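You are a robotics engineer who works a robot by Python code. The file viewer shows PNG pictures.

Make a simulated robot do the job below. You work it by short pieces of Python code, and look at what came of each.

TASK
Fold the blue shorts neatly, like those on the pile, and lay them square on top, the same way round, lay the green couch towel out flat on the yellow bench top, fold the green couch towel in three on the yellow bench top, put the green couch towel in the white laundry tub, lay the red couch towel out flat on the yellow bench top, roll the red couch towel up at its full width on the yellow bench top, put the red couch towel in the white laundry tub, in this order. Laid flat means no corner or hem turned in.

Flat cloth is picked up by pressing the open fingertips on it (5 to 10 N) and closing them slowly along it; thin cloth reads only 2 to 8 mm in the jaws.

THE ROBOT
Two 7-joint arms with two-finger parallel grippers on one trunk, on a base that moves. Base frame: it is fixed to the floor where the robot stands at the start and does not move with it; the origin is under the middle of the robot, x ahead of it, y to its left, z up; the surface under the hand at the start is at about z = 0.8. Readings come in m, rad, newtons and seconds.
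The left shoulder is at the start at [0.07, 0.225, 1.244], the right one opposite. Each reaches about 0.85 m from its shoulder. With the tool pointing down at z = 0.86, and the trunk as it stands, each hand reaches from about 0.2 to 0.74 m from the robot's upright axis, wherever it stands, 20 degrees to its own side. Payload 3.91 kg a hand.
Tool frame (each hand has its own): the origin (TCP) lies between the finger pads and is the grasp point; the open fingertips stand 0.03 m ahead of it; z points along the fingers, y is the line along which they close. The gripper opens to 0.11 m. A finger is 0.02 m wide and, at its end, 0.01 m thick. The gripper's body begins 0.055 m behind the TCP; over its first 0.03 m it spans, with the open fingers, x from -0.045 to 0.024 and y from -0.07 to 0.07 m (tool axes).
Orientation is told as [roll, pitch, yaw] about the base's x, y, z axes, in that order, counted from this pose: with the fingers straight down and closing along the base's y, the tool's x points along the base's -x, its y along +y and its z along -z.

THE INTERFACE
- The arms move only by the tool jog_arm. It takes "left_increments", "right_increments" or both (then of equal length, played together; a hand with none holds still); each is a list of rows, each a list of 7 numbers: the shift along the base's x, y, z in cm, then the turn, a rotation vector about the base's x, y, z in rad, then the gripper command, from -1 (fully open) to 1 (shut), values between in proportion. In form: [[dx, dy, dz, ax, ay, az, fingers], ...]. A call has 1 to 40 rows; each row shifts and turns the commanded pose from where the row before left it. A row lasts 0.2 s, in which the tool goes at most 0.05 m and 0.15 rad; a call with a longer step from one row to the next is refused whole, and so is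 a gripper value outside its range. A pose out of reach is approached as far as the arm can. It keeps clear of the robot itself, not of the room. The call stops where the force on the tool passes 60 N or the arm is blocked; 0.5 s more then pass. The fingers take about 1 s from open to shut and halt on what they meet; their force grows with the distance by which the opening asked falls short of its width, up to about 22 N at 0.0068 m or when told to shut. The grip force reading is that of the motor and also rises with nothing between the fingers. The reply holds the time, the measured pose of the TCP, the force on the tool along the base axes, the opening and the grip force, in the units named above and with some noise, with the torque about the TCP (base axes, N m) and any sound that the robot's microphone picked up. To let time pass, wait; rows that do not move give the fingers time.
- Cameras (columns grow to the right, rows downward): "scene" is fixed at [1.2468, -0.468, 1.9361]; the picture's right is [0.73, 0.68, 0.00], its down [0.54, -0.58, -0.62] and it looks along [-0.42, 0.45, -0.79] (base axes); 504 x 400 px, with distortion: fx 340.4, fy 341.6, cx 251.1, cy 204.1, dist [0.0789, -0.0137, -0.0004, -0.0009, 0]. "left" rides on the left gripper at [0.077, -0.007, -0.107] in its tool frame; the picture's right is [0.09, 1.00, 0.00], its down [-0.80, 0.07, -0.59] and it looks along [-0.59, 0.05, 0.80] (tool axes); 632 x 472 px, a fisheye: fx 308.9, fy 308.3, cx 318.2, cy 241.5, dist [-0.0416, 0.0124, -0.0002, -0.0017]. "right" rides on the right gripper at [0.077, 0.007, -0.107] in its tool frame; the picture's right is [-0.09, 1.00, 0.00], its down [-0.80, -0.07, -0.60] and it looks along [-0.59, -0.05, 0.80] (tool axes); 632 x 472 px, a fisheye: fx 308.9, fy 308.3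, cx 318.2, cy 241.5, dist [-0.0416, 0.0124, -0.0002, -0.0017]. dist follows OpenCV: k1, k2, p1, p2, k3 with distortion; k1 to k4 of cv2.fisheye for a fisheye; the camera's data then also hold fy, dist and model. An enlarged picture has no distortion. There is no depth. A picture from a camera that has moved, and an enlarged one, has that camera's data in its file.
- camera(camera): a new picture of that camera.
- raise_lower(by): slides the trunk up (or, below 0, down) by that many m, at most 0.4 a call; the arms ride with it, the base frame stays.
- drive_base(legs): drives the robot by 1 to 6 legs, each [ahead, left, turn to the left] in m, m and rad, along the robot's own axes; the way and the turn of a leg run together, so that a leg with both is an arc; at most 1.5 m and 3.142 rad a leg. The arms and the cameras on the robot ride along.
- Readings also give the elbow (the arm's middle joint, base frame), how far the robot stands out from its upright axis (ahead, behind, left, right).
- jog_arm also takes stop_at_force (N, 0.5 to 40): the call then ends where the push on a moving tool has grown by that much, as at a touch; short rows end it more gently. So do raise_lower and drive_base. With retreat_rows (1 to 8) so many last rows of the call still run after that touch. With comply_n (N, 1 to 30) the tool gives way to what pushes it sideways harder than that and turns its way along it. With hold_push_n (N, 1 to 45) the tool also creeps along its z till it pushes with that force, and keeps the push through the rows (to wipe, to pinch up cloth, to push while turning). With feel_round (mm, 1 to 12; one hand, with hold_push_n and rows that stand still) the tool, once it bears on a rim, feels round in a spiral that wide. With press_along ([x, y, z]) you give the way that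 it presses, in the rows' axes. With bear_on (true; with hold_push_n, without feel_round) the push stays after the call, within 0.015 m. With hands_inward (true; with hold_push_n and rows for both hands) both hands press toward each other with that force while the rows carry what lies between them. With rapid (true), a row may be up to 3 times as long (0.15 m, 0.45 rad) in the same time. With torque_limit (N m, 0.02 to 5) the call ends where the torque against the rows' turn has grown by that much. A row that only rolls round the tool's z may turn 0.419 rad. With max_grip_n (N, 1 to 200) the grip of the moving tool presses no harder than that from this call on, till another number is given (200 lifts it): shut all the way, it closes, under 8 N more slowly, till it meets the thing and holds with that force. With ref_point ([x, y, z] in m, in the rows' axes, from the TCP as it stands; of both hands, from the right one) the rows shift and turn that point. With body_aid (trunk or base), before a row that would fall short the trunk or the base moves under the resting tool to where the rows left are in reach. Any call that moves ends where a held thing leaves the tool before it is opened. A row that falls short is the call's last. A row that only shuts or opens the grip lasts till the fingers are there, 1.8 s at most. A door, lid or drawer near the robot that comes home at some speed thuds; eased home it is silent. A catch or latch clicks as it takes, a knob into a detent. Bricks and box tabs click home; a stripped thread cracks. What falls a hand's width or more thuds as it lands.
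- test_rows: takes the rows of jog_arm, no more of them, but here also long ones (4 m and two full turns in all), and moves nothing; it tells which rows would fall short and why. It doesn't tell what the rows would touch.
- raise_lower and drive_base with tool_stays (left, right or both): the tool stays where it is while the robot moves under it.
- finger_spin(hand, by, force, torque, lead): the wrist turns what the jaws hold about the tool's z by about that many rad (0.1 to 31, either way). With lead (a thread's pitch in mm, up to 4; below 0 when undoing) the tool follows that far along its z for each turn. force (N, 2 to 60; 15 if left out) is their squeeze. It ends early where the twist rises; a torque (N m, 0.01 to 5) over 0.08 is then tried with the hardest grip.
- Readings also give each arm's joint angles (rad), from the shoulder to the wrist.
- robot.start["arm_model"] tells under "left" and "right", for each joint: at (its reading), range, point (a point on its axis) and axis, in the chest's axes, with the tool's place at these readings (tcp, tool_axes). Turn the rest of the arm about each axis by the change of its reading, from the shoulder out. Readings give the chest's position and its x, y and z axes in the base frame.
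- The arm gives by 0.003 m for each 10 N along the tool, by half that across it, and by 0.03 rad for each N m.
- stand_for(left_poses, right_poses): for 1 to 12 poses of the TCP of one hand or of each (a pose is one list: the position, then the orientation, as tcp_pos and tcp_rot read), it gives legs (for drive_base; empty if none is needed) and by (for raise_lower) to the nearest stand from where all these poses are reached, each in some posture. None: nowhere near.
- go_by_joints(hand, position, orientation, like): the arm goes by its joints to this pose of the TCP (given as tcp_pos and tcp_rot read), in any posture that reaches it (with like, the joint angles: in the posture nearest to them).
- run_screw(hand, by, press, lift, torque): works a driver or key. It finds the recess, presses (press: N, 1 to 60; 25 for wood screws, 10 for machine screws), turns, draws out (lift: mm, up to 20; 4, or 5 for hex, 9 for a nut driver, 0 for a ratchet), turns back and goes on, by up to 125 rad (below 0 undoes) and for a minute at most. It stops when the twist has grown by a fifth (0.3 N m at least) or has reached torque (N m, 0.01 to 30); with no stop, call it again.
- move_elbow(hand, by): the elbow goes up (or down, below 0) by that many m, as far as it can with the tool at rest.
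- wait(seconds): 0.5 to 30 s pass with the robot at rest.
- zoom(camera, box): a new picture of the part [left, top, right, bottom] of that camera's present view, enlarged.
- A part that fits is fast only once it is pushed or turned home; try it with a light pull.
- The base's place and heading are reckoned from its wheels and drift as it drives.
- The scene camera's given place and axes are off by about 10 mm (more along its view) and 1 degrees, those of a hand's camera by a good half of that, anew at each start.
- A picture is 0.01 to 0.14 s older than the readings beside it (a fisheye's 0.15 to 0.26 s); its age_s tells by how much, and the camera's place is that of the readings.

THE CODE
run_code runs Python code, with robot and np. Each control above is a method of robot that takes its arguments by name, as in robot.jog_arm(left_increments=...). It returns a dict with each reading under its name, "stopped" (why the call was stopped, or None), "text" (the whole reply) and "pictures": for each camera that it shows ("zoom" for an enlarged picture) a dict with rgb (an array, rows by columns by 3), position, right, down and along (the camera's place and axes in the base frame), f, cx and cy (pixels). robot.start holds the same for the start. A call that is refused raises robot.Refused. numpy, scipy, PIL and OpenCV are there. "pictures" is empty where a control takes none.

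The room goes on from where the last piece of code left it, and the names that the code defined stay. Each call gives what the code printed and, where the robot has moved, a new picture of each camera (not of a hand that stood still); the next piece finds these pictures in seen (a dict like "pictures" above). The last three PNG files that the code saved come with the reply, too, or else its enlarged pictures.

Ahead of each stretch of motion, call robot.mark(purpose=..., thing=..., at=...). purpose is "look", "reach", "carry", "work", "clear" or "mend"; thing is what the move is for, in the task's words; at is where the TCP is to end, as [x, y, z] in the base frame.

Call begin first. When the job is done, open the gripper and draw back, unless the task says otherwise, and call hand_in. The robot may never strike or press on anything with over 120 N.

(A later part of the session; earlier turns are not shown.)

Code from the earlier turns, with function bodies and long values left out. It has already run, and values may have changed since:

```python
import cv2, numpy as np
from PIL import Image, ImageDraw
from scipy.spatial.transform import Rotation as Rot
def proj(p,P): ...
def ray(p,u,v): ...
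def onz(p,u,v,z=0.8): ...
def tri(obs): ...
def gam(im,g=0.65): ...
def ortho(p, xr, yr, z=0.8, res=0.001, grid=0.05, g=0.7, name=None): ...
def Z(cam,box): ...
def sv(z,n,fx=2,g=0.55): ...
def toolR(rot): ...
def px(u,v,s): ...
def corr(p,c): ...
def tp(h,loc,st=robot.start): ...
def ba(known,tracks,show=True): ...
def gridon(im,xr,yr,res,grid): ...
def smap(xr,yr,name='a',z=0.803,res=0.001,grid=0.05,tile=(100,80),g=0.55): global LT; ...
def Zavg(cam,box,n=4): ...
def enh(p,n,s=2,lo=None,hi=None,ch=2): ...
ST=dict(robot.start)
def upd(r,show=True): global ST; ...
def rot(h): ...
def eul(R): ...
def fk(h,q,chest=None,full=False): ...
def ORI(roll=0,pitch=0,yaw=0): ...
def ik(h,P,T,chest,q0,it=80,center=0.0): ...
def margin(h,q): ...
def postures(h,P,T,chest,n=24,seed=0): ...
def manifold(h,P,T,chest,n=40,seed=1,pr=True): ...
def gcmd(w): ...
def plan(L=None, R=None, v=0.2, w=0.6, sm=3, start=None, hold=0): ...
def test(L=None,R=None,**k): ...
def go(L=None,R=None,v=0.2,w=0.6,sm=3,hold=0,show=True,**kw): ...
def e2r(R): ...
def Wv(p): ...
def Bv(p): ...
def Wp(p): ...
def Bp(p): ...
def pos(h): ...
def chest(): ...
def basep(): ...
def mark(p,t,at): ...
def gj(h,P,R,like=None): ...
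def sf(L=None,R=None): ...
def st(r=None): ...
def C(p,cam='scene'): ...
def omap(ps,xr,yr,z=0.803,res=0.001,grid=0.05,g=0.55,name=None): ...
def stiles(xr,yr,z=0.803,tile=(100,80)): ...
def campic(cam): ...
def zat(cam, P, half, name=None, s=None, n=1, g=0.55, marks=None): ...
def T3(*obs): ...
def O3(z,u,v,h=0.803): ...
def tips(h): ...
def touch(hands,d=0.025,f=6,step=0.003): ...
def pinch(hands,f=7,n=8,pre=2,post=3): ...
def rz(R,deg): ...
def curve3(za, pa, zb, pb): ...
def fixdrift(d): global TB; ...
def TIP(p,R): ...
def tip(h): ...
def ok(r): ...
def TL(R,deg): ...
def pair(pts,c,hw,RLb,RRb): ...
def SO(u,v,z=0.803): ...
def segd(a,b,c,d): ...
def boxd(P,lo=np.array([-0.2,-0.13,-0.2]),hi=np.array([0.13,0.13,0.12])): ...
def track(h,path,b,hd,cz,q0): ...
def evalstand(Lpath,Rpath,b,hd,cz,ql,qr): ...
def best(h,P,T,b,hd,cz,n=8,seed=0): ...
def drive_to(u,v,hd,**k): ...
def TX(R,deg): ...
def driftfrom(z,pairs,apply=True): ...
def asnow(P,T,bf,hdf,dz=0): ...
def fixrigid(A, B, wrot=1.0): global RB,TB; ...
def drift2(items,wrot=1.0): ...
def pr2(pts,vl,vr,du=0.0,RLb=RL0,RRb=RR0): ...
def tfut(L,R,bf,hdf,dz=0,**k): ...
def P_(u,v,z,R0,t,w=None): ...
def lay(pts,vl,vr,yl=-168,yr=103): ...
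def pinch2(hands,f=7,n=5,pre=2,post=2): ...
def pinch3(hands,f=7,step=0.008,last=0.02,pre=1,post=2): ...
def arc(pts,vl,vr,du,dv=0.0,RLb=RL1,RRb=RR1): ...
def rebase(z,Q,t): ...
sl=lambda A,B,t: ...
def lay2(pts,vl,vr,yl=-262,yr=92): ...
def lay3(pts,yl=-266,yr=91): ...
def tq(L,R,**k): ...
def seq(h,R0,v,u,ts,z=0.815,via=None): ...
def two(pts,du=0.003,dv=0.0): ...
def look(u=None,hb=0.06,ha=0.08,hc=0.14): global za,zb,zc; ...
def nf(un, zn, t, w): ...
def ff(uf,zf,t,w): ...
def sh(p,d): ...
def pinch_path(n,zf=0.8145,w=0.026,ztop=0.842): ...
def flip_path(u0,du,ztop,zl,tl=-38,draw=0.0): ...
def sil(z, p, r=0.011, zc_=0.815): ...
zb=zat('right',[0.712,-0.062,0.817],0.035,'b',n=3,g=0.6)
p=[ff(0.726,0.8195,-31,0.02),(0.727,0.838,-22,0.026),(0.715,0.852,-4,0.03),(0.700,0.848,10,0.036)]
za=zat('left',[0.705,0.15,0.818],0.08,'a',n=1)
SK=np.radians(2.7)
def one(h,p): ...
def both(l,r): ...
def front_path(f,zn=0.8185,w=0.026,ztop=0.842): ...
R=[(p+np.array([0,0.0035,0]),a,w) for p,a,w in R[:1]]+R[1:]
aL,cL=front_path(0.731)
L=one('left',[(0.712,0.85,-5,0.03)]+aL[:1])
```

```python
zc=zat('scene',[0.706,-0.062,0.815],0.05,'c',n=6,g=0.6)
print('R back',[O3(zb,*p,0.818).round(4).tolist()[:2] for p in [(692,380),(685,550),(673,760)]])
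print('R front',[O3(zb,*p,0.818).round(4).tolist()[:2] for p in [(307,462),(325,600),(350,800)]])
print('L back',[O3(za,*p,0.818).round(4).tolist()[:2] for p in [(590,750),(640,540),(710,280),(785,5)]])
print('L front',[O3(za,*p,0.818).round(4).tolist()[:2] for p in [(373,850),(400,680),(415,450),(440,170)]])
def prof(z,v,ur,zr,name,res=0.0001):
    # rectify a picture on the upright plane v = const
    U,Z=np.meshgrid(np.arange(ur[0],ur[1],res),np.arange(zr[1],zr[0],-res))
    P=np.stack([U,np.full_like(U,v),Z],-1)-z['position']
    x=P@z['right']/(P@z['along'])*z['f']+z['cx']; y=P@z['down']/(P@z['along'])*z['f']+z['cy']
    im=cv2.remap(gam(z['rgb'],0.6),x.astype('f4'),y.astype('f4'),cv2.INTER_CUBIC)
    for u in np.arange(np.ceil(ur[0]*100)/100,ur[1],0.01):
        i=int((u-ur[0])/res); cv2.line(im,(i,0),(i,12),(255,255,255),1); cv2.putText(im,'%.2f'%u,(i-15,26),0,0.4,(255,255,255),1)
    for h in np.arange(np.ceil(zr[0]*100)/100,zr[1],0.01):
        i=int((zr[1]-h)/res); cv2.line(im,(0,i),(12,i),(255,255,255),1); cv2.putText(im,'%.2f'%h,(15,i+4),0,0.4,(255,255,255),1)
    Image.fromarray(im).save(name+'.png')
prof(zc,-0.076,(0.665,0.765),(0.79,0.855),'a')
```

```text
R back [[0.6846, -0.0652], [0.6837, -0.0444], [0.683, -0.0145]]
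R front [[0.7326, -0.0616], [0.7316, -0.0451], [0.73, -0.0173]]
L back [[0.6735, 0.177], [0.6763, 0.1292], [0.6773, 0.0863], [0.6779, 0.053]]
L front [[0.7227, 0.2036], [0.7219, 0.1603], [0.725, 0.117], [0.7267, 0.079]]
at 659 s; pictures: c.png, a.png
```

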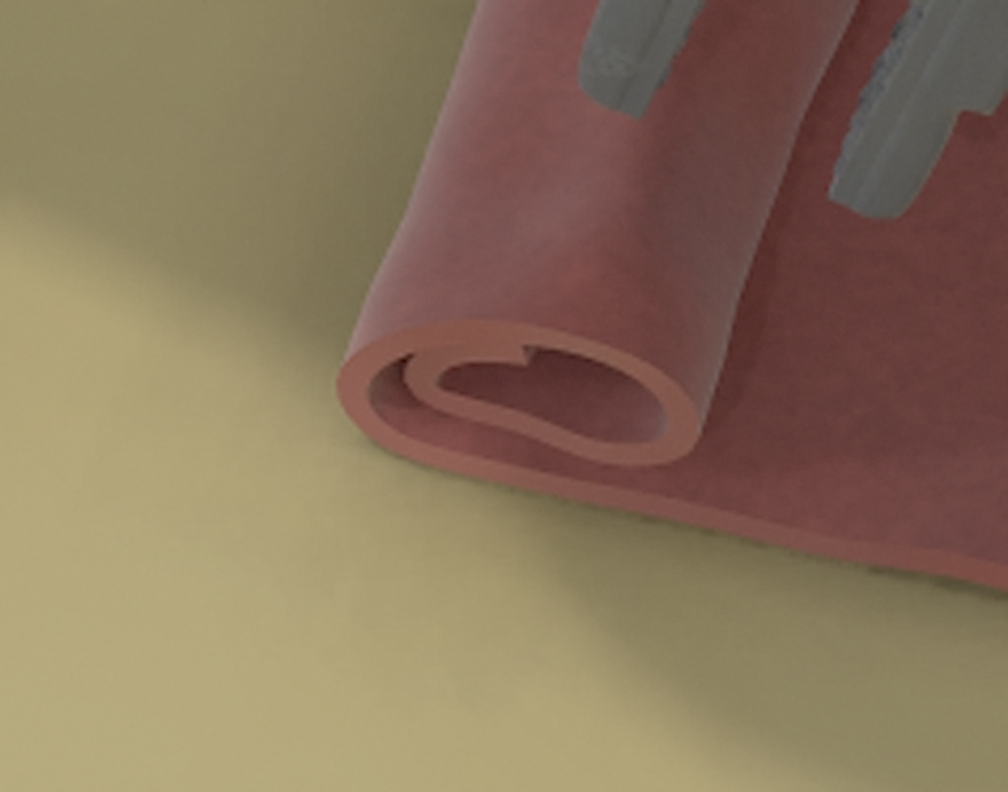

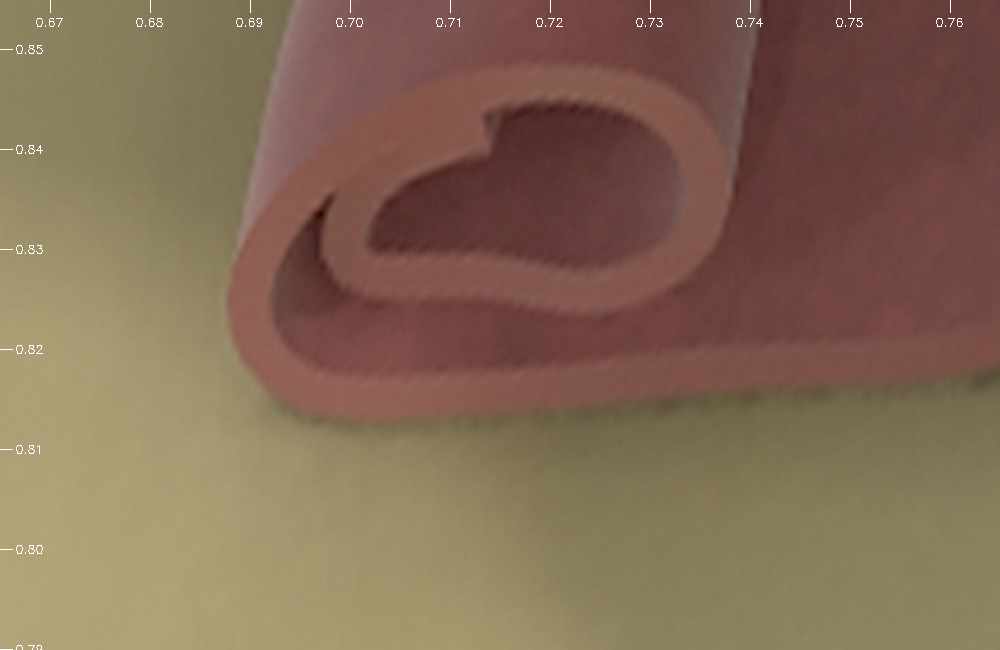

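```python
nL,nR=0.674,0.683
def pp_(n,pts): return [(n+d,z,t,w) for d,z,t,w in pts]
A=[(0.015,0.847,-5,0.03),(-0.006,0.838,0,0.03),(-0.006,0.826,0,0.03)]
B=[(0.004,0.824,0,0.03),(0.064,0.8245,0,0.03)]
L,R=both(pp_(nL,A),pp_(nR,A)); L1,R1=both(pp_(nL,B),pp_(nR,B))
mark('reach','red couch towel, top of the roll',R[-1][0])
go(L,R,v=0.08,w=0.5,sm=1,show=False)
mark('work','red couch towel, roll it',R1[-1][0])
go(L1,R1,v=0.05,sm=1,hold=1)
look(0.735,hb=0.06,ha=0.07)
```

```text
t 661.7 stopped None base [0.2762 0.09  ] -0.6 chest z 1.2542
  l [0.7388 0.1636 0.8547] [-0.1  0.1 92.5] w 0.0299 gf 0.0 F [-1.   0.9 -1. ] q [ 1.65  0.33 -2.13  1.64 -1.03  0.04 -1.79] el [0.64 0.39 1.27]
  r [ 0.7465 -0.0266  0.8545] [ 0.1 -0.2 92.9] w 0.0304 gf 0.0 F [ 0.6 -0.7 -0.3] q [ 1.66  0.41 -2.14  1.64 -1.02  0.04  1.16] el [ 0.63 -0.24  1.27]
  > left joints allow a turn about the tool's z of: [1.396, -4.887]
  > right joints allow a turn about the tool's z of: [2.094, -4.363]
  > stops so far: 1
  miss {'left': [0.8, -0.4, 0.2], 'right': [-0.5, -0.9, -0.0]}
at 662 s; pictures: scene, right, left, b.png, a.png, c.png
```

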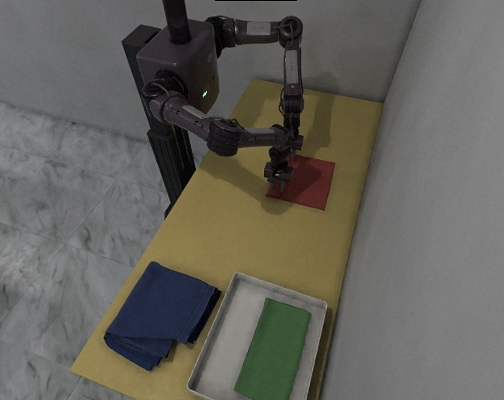

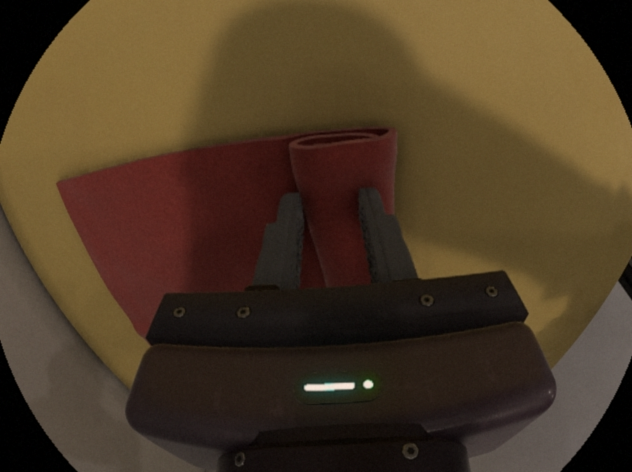

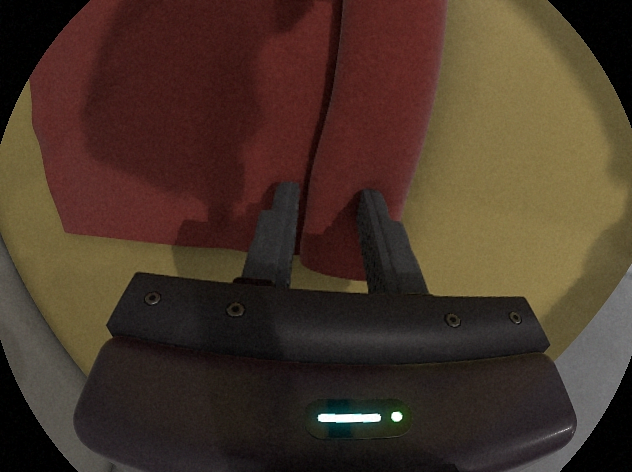

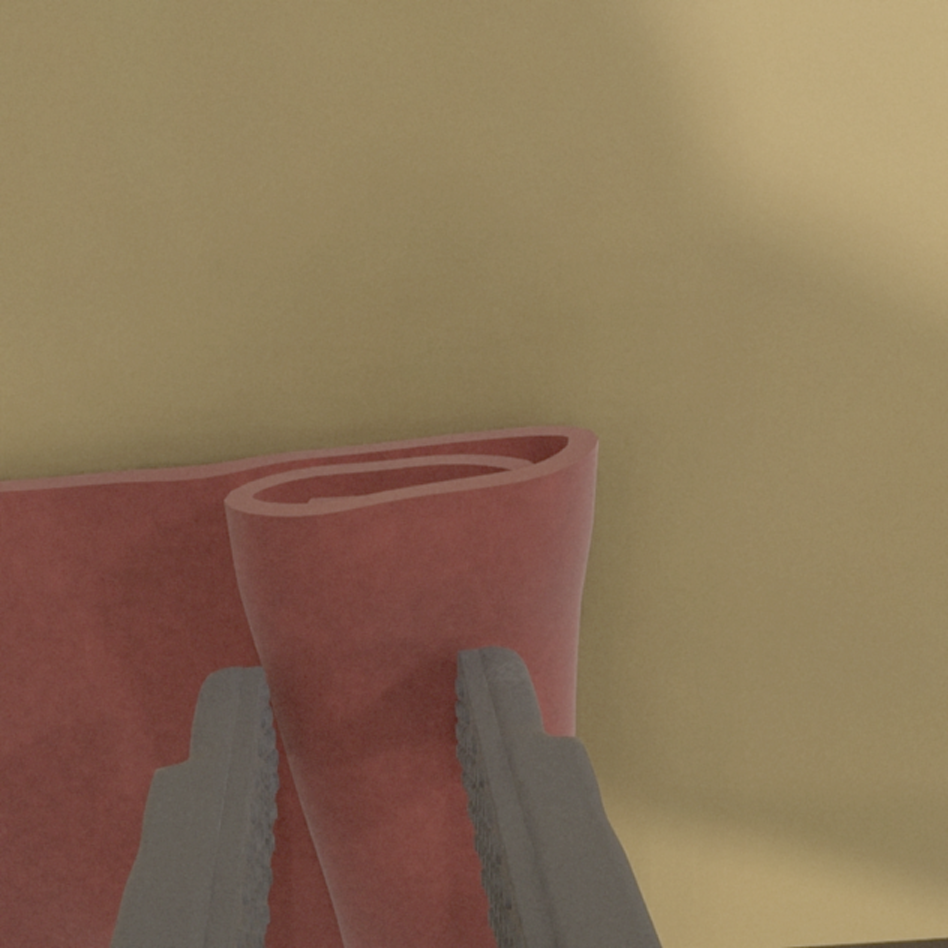

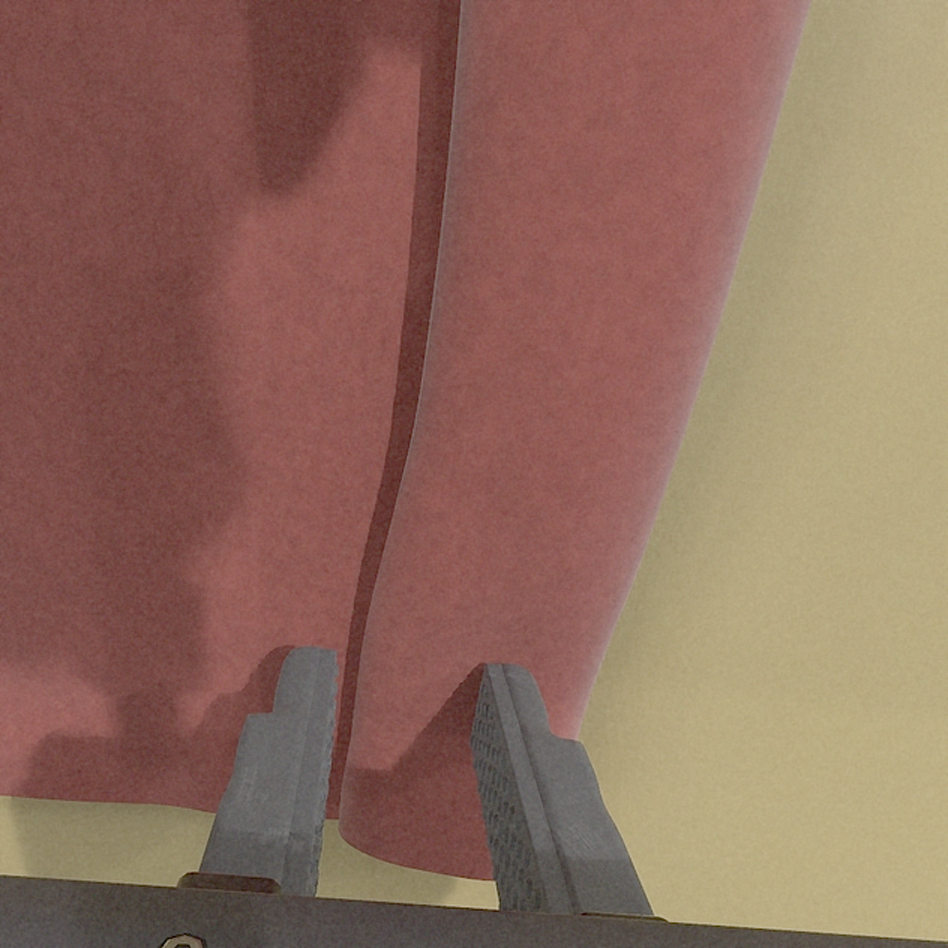

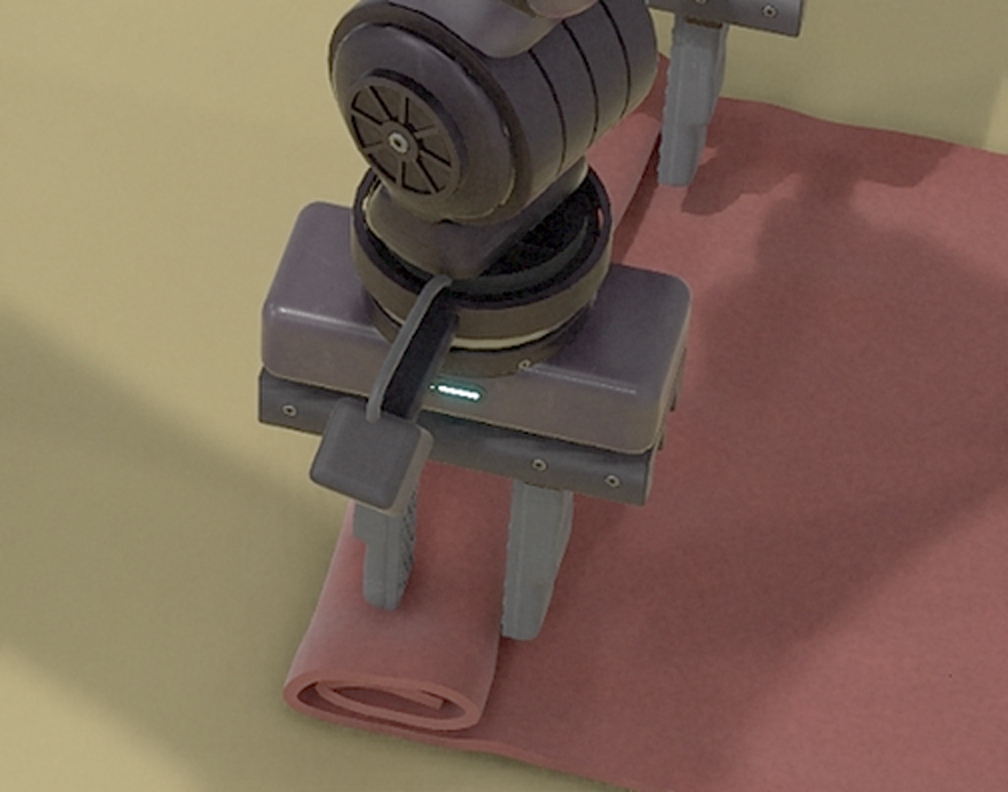

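```python
def rep():
    print('tips',tip('left').round(4),tip('right').round(4))
print('R back',[O3(zb,*p,0.815).round(4).tolist()[:2] for p in [(598,440),(583,600),(575,730)]])
print('R front',[O3(zb,*p,0.815).round(4).tolist()[:2] for p in [(226,500),(262,660),(340,930)]])
print('L back',[O3(za,*p,0.815).round(4).tolist()[:2] for p in [(582,735),(650,540),(730,270),(808,5)]])
print('L front',[O3(za,*p,0.815).round(4).tolist()[:2] for p in [(340,830),(365,640),(410,450),(440,230),(462,5)]])
B=[(0.10,0.825,0,0.03),(0.125,0.8245,0,0.03)]
L1,R1=both(pp_(nL,B),pp_(nR,B))
mark('work','red couch towel, roll it',R1[-1][0])
go(L1,R1,v=0.05,sm=1,hold=1)
look(0.765,hb=0.06,ha=0.07)
```

```text
R back [[0.7102, -0.0662], [0.7096, -0.0407], [0.7084, -0.0158]]
R front [[0.7664, -0.06], [0.7632, -0.0324], [0.7522, 0.0306]]
L back [[0.6934, 0.1724], [0.6936, 0.126], [0.6961, 0.0821], [0.6979, 0.0521]]
L front [[0.7477, 0.2096], [0.7477, 0.1552], [0.7439, 0.116], [0.7443, 0.0833], [0.7458, 0.0585]]
t 663.5 stopped None base [0.2762 0.09  ] -0.6 chest z 1.2565
  l [0.7983 0.1665 0.855 ] [ 0.2 -0.4 92.9] w 0.0299 gf 0.1 F [-0.2 -0.8 -1.5] q [ 1.63  0.25 -2.15  1.38 -1.03  0.16 -1.92] el [0.65 0.37 1.26]
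  r [ 0.808  -0.0223  0.8549] [-0.2  0.1 92.5] w 0.0304 gf 0.1 F [-0.   0.7 -1.1] q [ 1.64  0.3  -2.16  1.36 -1.02  0.16  1.04] el [ 0.64 -0.21  1.26]
  > left joints allow a turn about the tool's z of: [1.222, -5.236]
  > right joints allow a turn about the tool's z of: [2.269, -4.189]
  > stops so far: 1
  miss {'left': [-0.7, -0.2, 0.5], 'right': [0.0, 0.5, 0.4]}
at 664 s; pictures: scene, right, left, b.png, a.png, c.png
```

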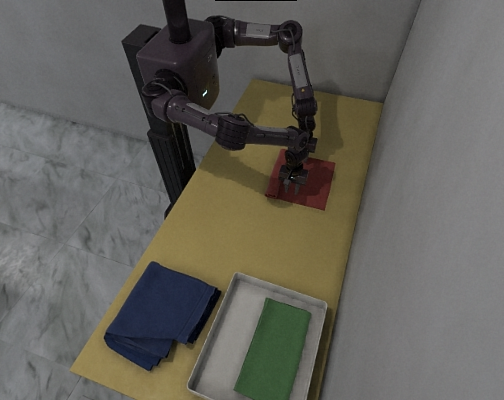

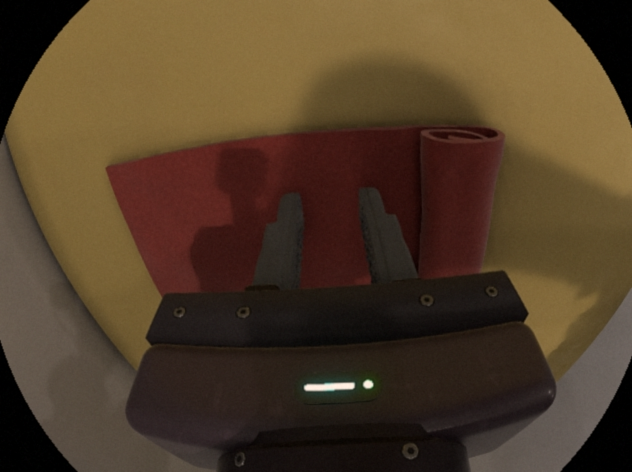

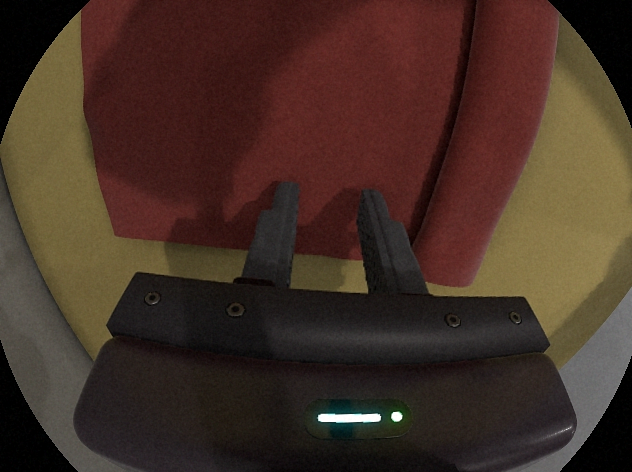

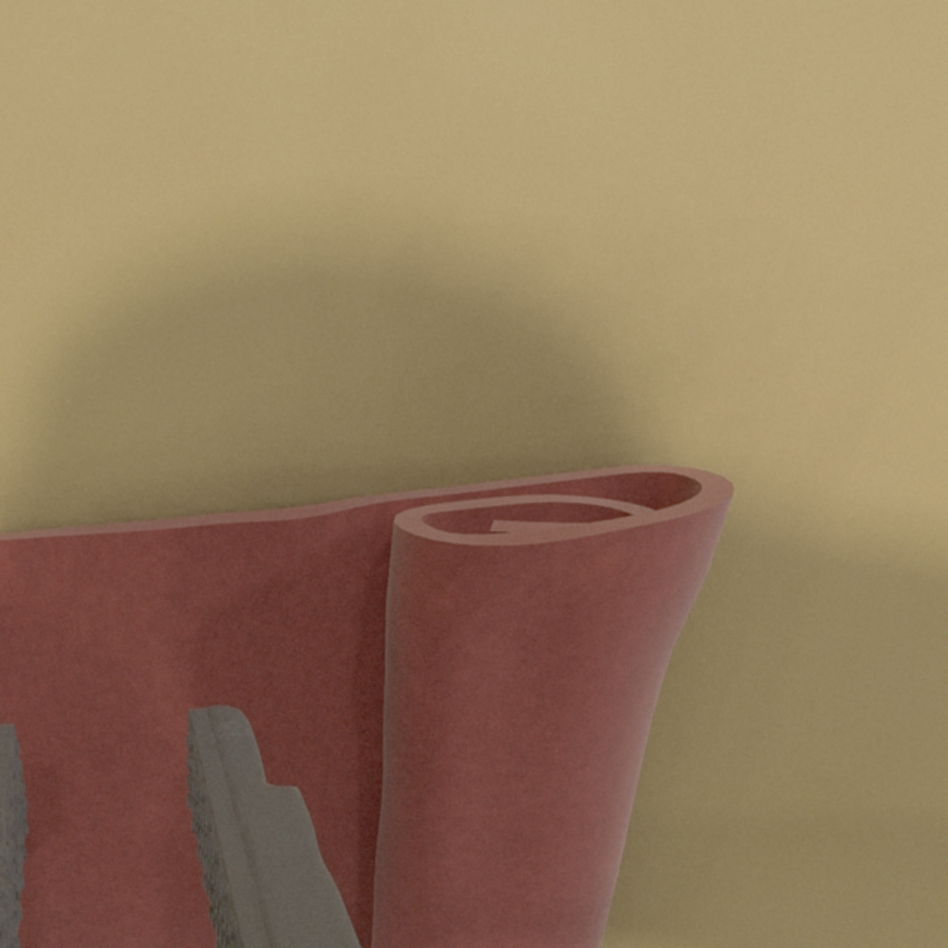

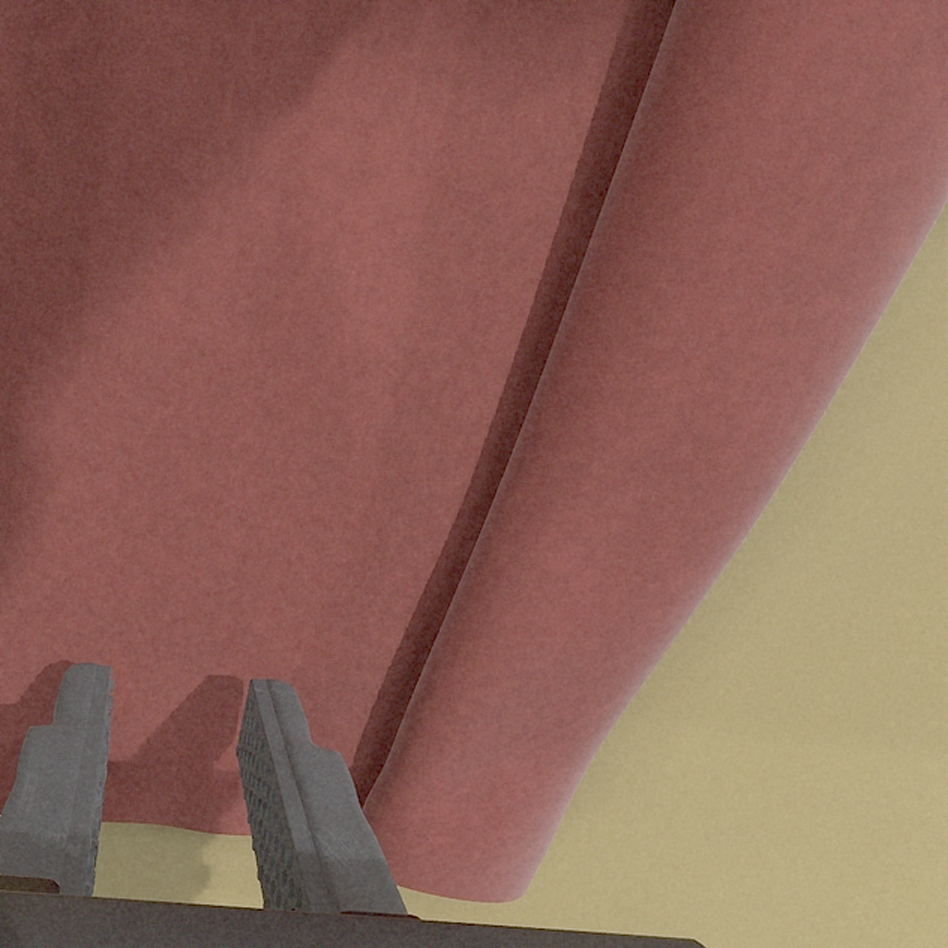

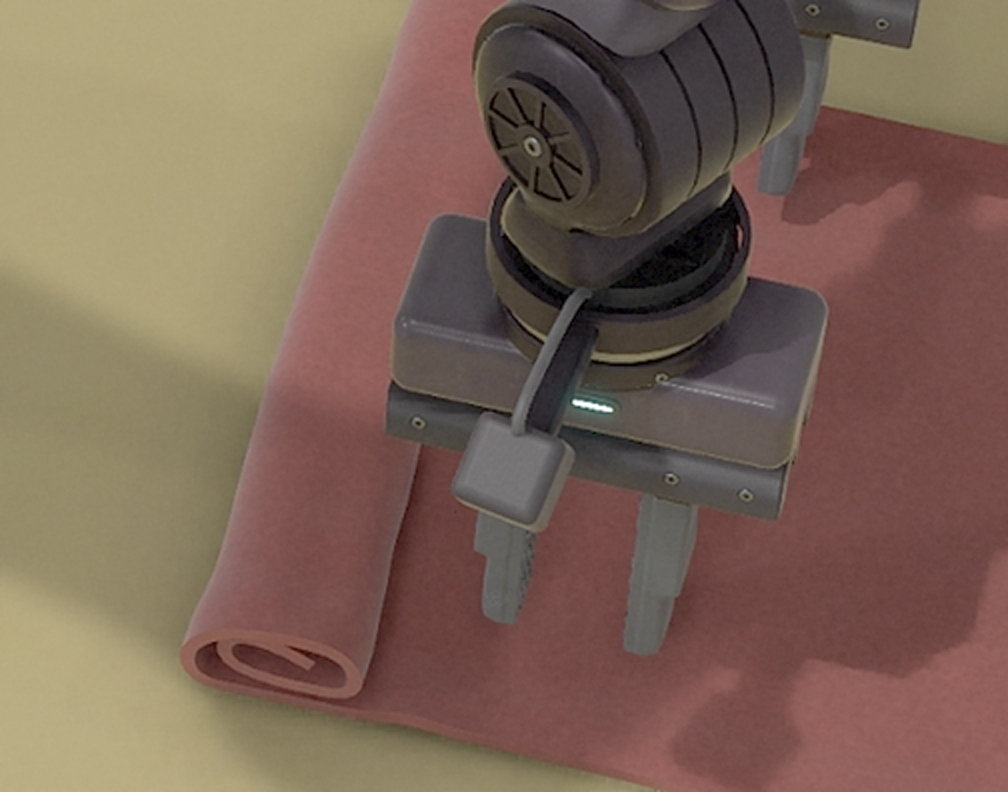

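```python
def edge(z,pts,zc_,r,side):
    out=[]
    for p in pts:
        P=O3(z,*p,zc_); d=P-z['position']; k=np.hypot(d[0],d[2])/abs(d[2]); out.append([round(float(P[0]+side*(r-r*k)),4),round(float(P[1]),3)])
    return out
print('R back',edge(zb,[(733,487),(665,680),(610,930)],0.816,0.013,-1))
print('R front',edge(zb,[(394,525),(384,700),(373,930)],0.818,0.012,1))
print('L back',edge(za,[(525,895),(605,740),(745,540),(945,210)],0.816,0.013,-1))
print('L front',edge(za,[(365,805),(440,630),(540,380),(670,20)],0.818,0.012,1))
smap((0.62,1.0),(-0.13,0.27),'c',z=0.815,res=0.0006)
```

```text
R back [[0.7075, -0.064], [0.707, -0.03], [0.6989, 0.031]]
R front [[0.7586, -0.061], [0.7553, -0.03], [0.7487, 0.027]]
L back [[0.6854, 0.219], [0.691, 0.164], [0.6889, 0.114], [0.6913, 0.062]]
L front [[0.7398, 0.191], [0.7394, 0.141], [0.7404, 0.093], [0.7434, 0.049]]
at 664 s; pictures: c.png
```

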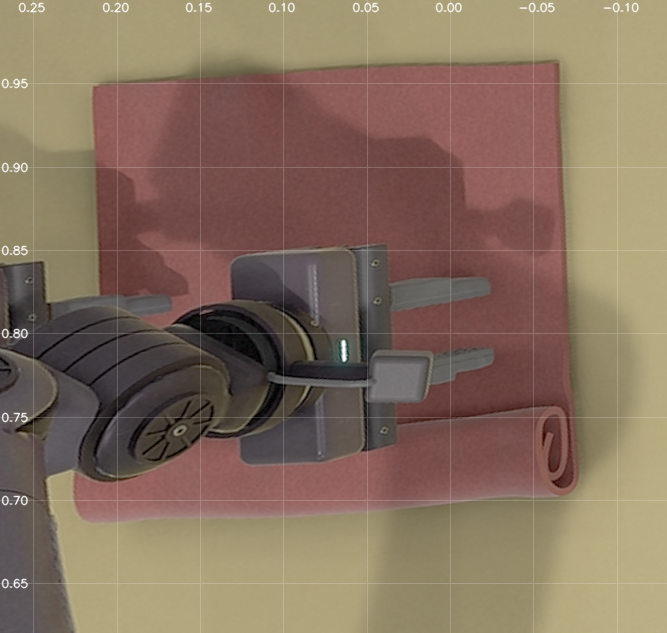

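```python
def pinch2(n,zf,w=0.028,zn=0.8095,ztop=0.848,dn=0.001):
    t=np.degrees(np.arcsin((zf-zn)/w)); a=np.radians(t); uf=n+dn+w*np.cos(a)
    app=[ff(uf,ztop+0.004,t-4,w),ff(uf,zf,t,w)]
    cl=[ff(uf-0.001,zf,t*0.55,w*0.7),ff(uf-0.002,zf+0.0005,2,0.009)[:3]+(0,)]
    return app,cl
nL,nR=0.690,0.706
aL,cL=pinch2(nL,0.8205); aR,cR=pinch2(nR,0.8205)
L,R=both([(0.785,0.848,0,0.028)]+aL,[(0.795,0.848,0,0.028)]+aR); L1,R1=both(cL,cR)
mark('reach','red couch towel, back of the roll',R[-1][0])
go(L,R,v=0.12,w=0.6,show=False); print(ST['stopped'],ST['left_contact_force'],ST['right_contact_force'])
mark('work','red couch towel, roll it',R1[-1][0])
go(L1,R1,v=0.025,w=0.4,sm=1,hold=3,show=False)
print(ST['stopped'],[ST[h+k] for h in('left','right') for k in('_grip_width','_finger_force')]); rep()
if min(ST['left_grip_width'],ST['right_grip_width'])>0.003:
    uL,uR=tip('left')[0],tip('right')[0]
    L,R=both([(uL+0.001,0.838,-8,0),(uL+0.003,0.853,-20,0)],[(uR-0.002,0.838,-8,0),(uL+0.012,0.853,-20,0)])
    go(L,R,v=0.05,w=0.5,sm=1,hold=1); rep()
look(0.72,hb=0.055,ha=0.07)
```

```text
None [1.3, 1.0, 1.4] [-0.1, -0.5, 2.9]
None [0.007, 13.6, 0.0042, 20.4]
tips [0.7114 0.1635 0.8208] [ 0.7275 -0.0263  0.8197]
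t 670.0 stopped None base [0.2762 0.09  ] -0.6 chest z 1.2548
  l [0.7247 0.1628 0.8809] [20.4 -0.2 92.3] w 0.0065 gf 13.6 F [ 0.1  0.  -1.4] q [ 1.66  0.24 -2.13  1.41 -1.18  0.5  -1.95] el [0.65 0.37 1.27]
  r [ 0.7331 -0.0262  0.8813] [19.6 -0.1 92.7] w 0.0039 gf 20.6 F [-1.   1.1  0.3] q [ 1.64  0.3  -2.09  1.38 -1.27  0.44  0.99] el [ 0.64 -0.21  1.26]
  > left joints allow a turn about the tool's z of: [1.222, -5.061]
  > right joints allow a turn about the tool's z of: [2.094, -4.189]
  > stops so far: 1
  miss {'left': [0.0, -0.5, -0.3], 'right': [-0.6, 0.1, 0.1]}
tips [0.7142 0.1624 0.8528] [ 0.723  -0.0266  0.853 ]
at 670 s; pictures: scene, right, left, b.png, a.png, c.png
```

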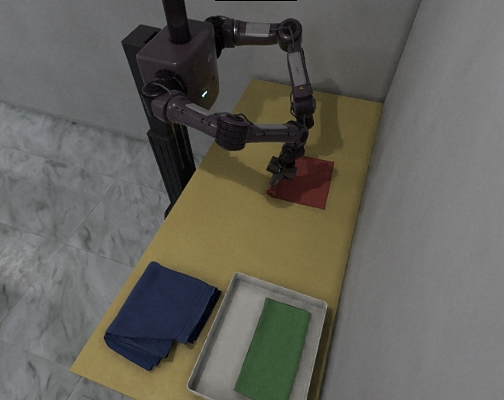

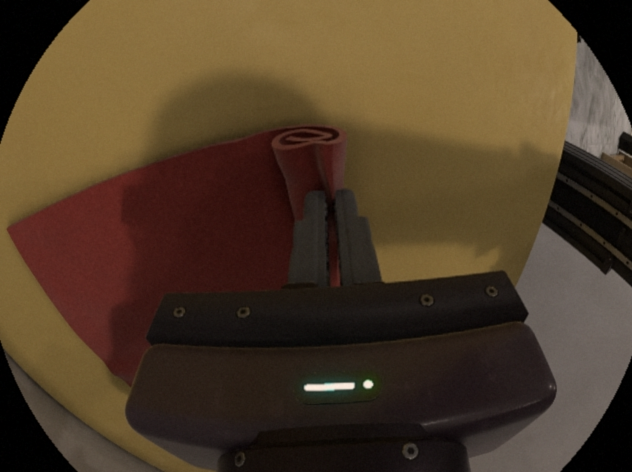

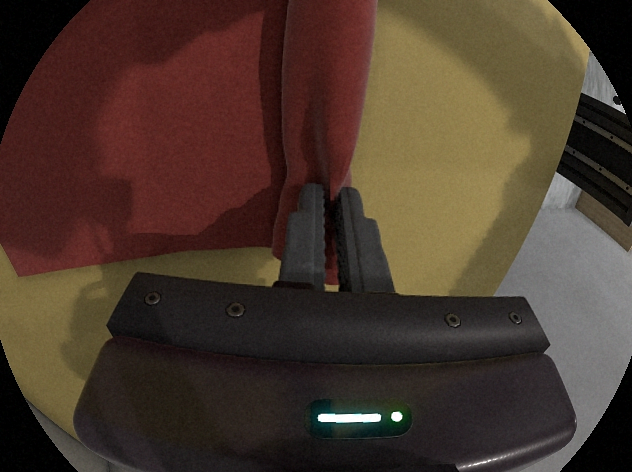

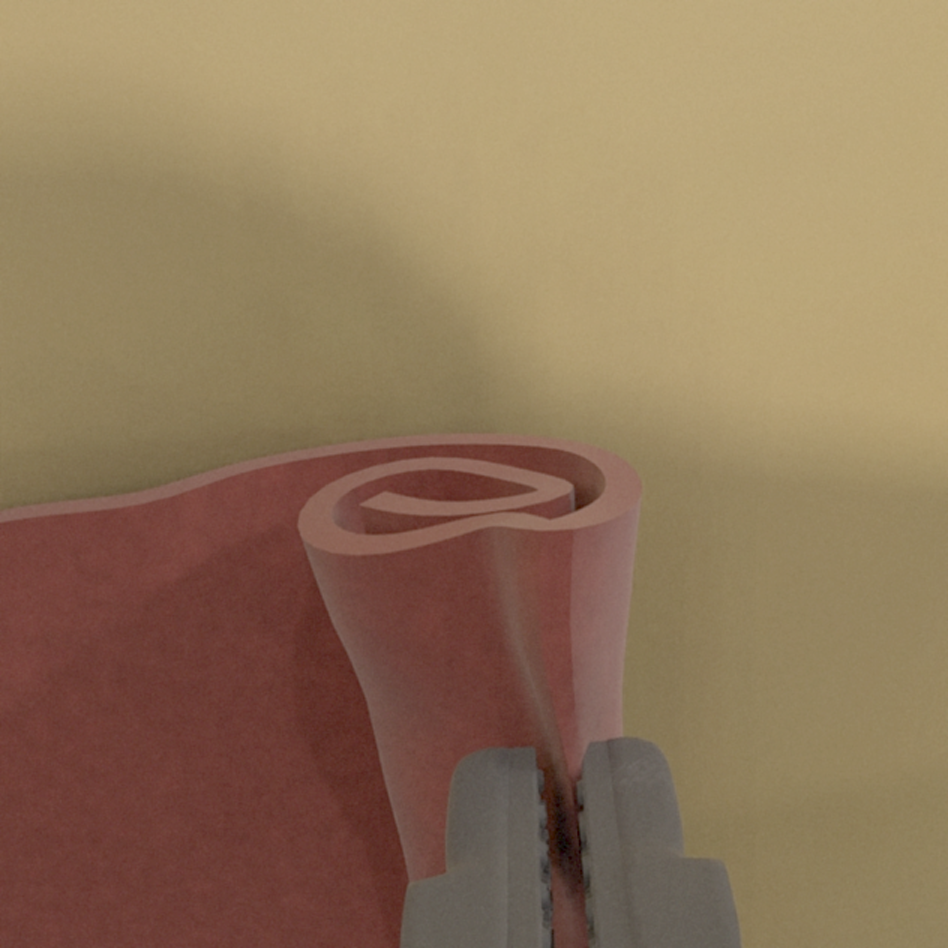

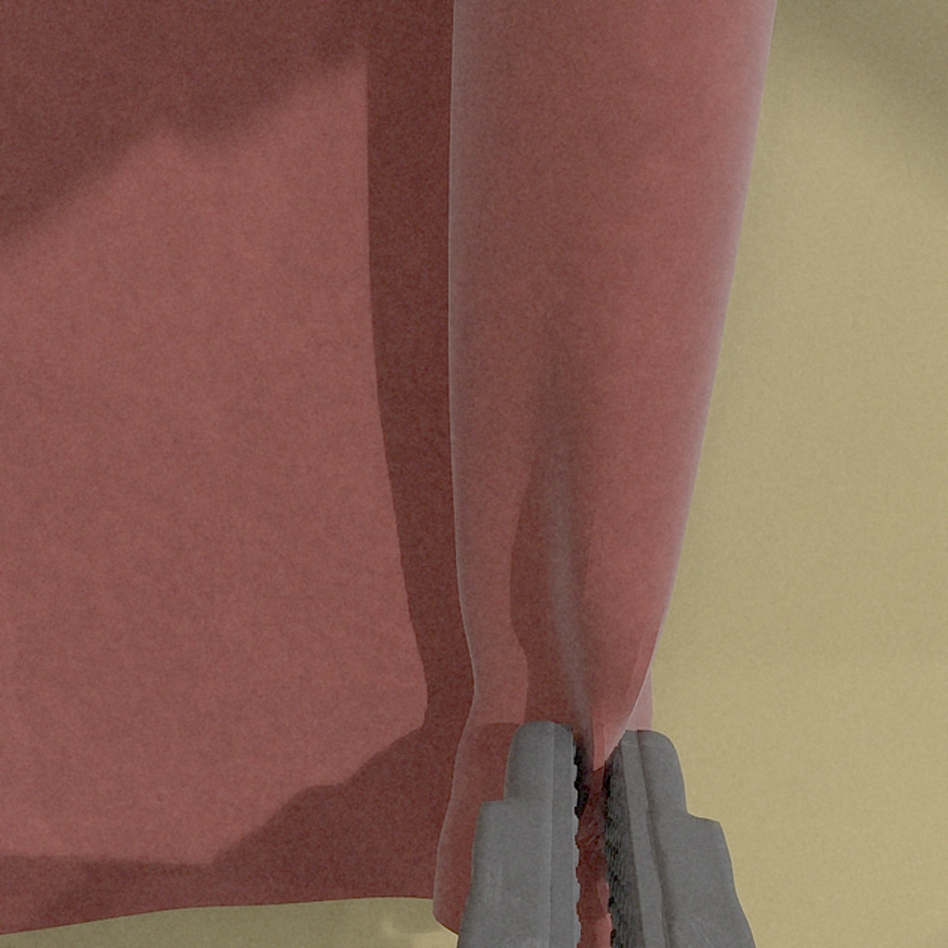

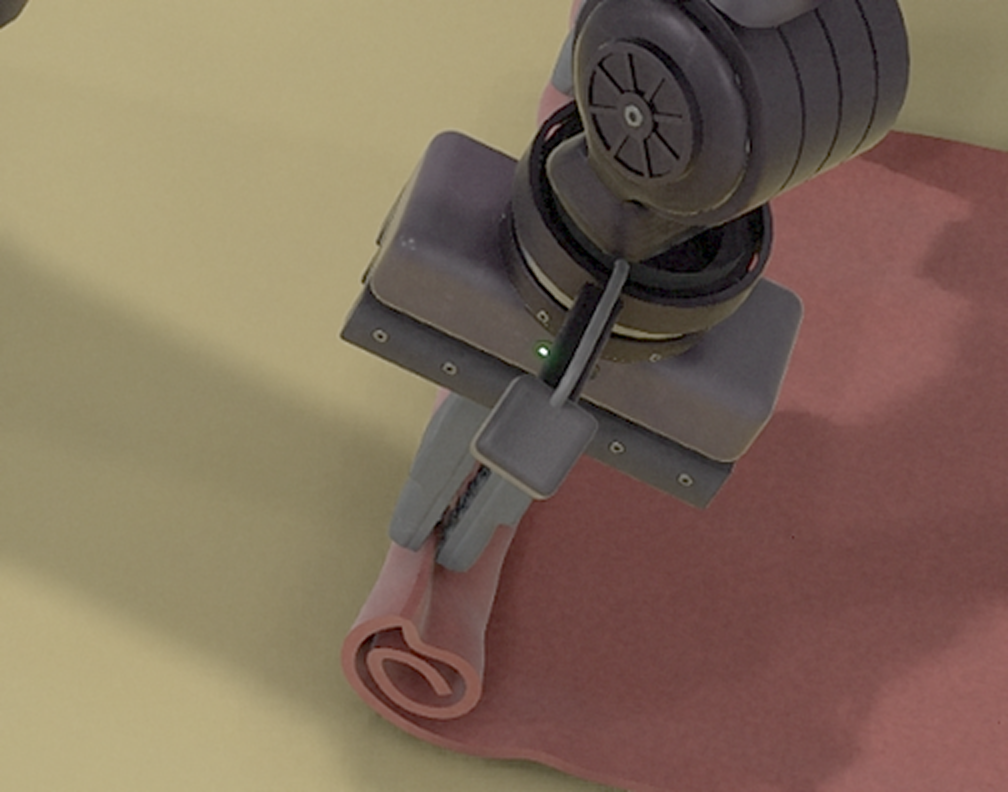

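```python
uL,uR=tip('left')[0],tip('right')[0]
P=[(0.022,0.851,-24,0),(0.045,0.840,-28,0),(0.056,0.8255,-28,0)]
L,R=both(pp_(uL,P),pp_(uR,P))
r=test(L,R,v=0.06)
if ok(r):
    mark('work','red couch towel, roll it',R[-1][0])
    go(L,R,v=0.06,w=0.5,sm=1,hold=1); rep()
look(0.76,hb=0.055,ha=0.07)
```

```text
8 rows: right hand would fall short: row 8 (row 8: joint 3 at its end (1 is at the shoulder); short by 0.005 m and 0.0 rad; the last pose is in reach with the trunk moved by -0.05 m; with body_aid the robot looks for a place from which the rows are in reach)
at 670 s; pictures: scene, b.png, a.png, c.png
```

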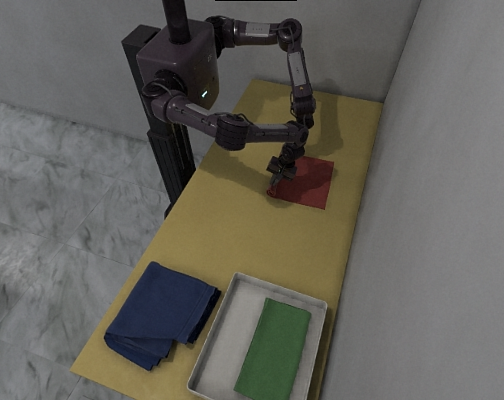

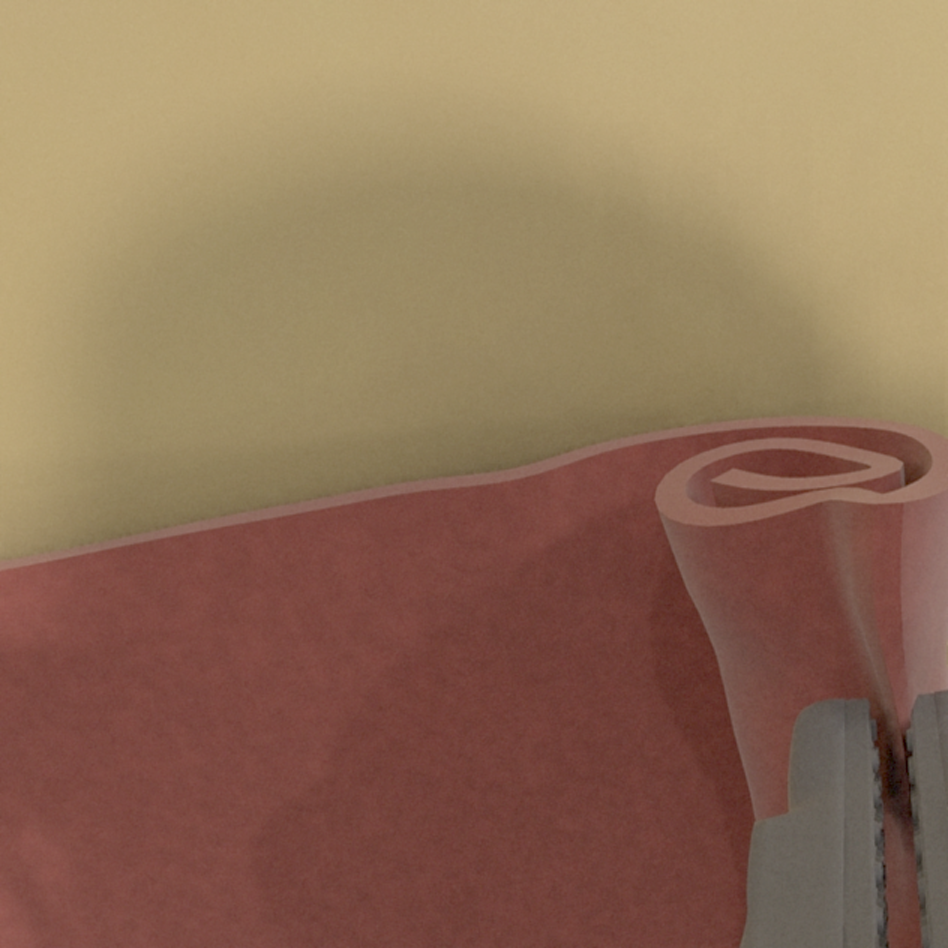

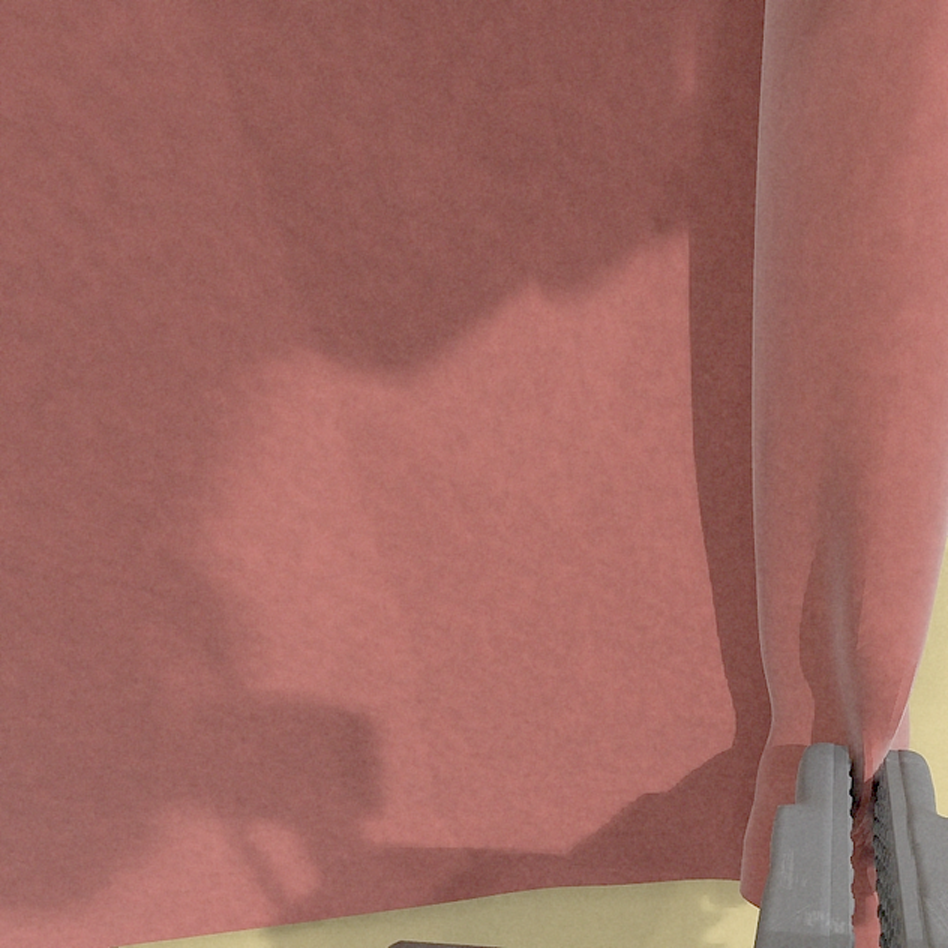

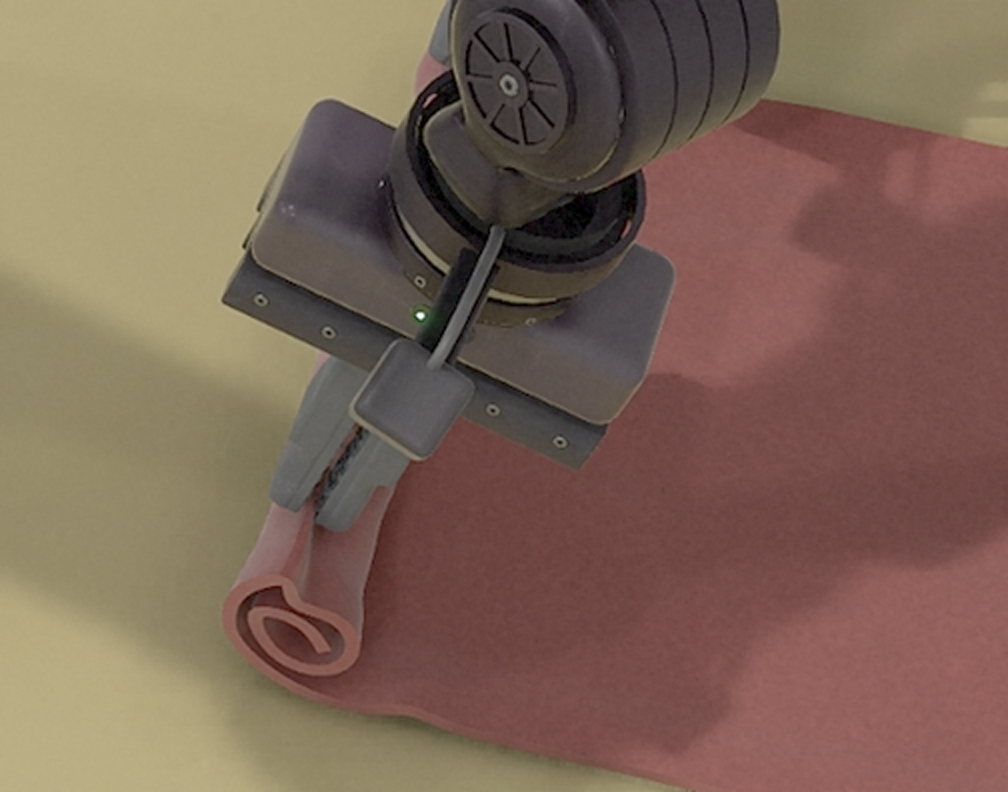

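```python
P=[(-0.066,0.852,-24,0),(-0.046,0.850,-30,0),(-0.022,0.839,-34,0),(-0.008,0.8255,-35,0)]
L,R=both(pp_(uL,P),pp_(uR,P))
r=test(L,R,v=0.06)
if ok(r):
    mark('work','red couch towel, roll it',R[-1][0])
    go(L[:1],R[:1],v=0.08,w=0.5,sm=1,show=False)
    go(L[1:],R[1:],v=0.06,w=0.5,sm=1,hold=1); rep()
look(0.70,hb=0.055,ha=0.07)
```

```text
14 rows: every row is in reach
t 674.2 stopped None base [0.2762 0.09  ] -0.6 chest z 1.2538
  l [0.7233 0.1638 0.8502] [35.2  0.  92.5] w 0.0062 gf 13.1 F [-0.5 -0.1 -0.2] q [ 1.54  0.03 -2.3   1.01 -1.27  0.87 -2.19] el [0.65 0.3  1.23]
  r [ 0.7322 -0.0262  0.8501] [35.1  0.3 92.8] w 0.0039 gf 20.2 F [-0.6  0.5 -1. ] q [ 1.56 -0.01 -2.41  0.96 -1.3   0.93  0.77] el [ 0.65 -0.12  1.24]
  > left joints allow a turn about the tool's z of: [1.047, -5.236]
  > right joints allow a turn about the tool's z of: [2.269, -3.84]
  > stops so far: 1
  miss {'left': [-0.2, 0.5, 0.1], 'right': [-0.0, 0.2, 0.0]}
tips [0.706  0.163  0.8257] [ 0.7149 -0.0272  0.8256]
at 674 s; pictures: scene, right, left, b.png, a.png, c.png
```

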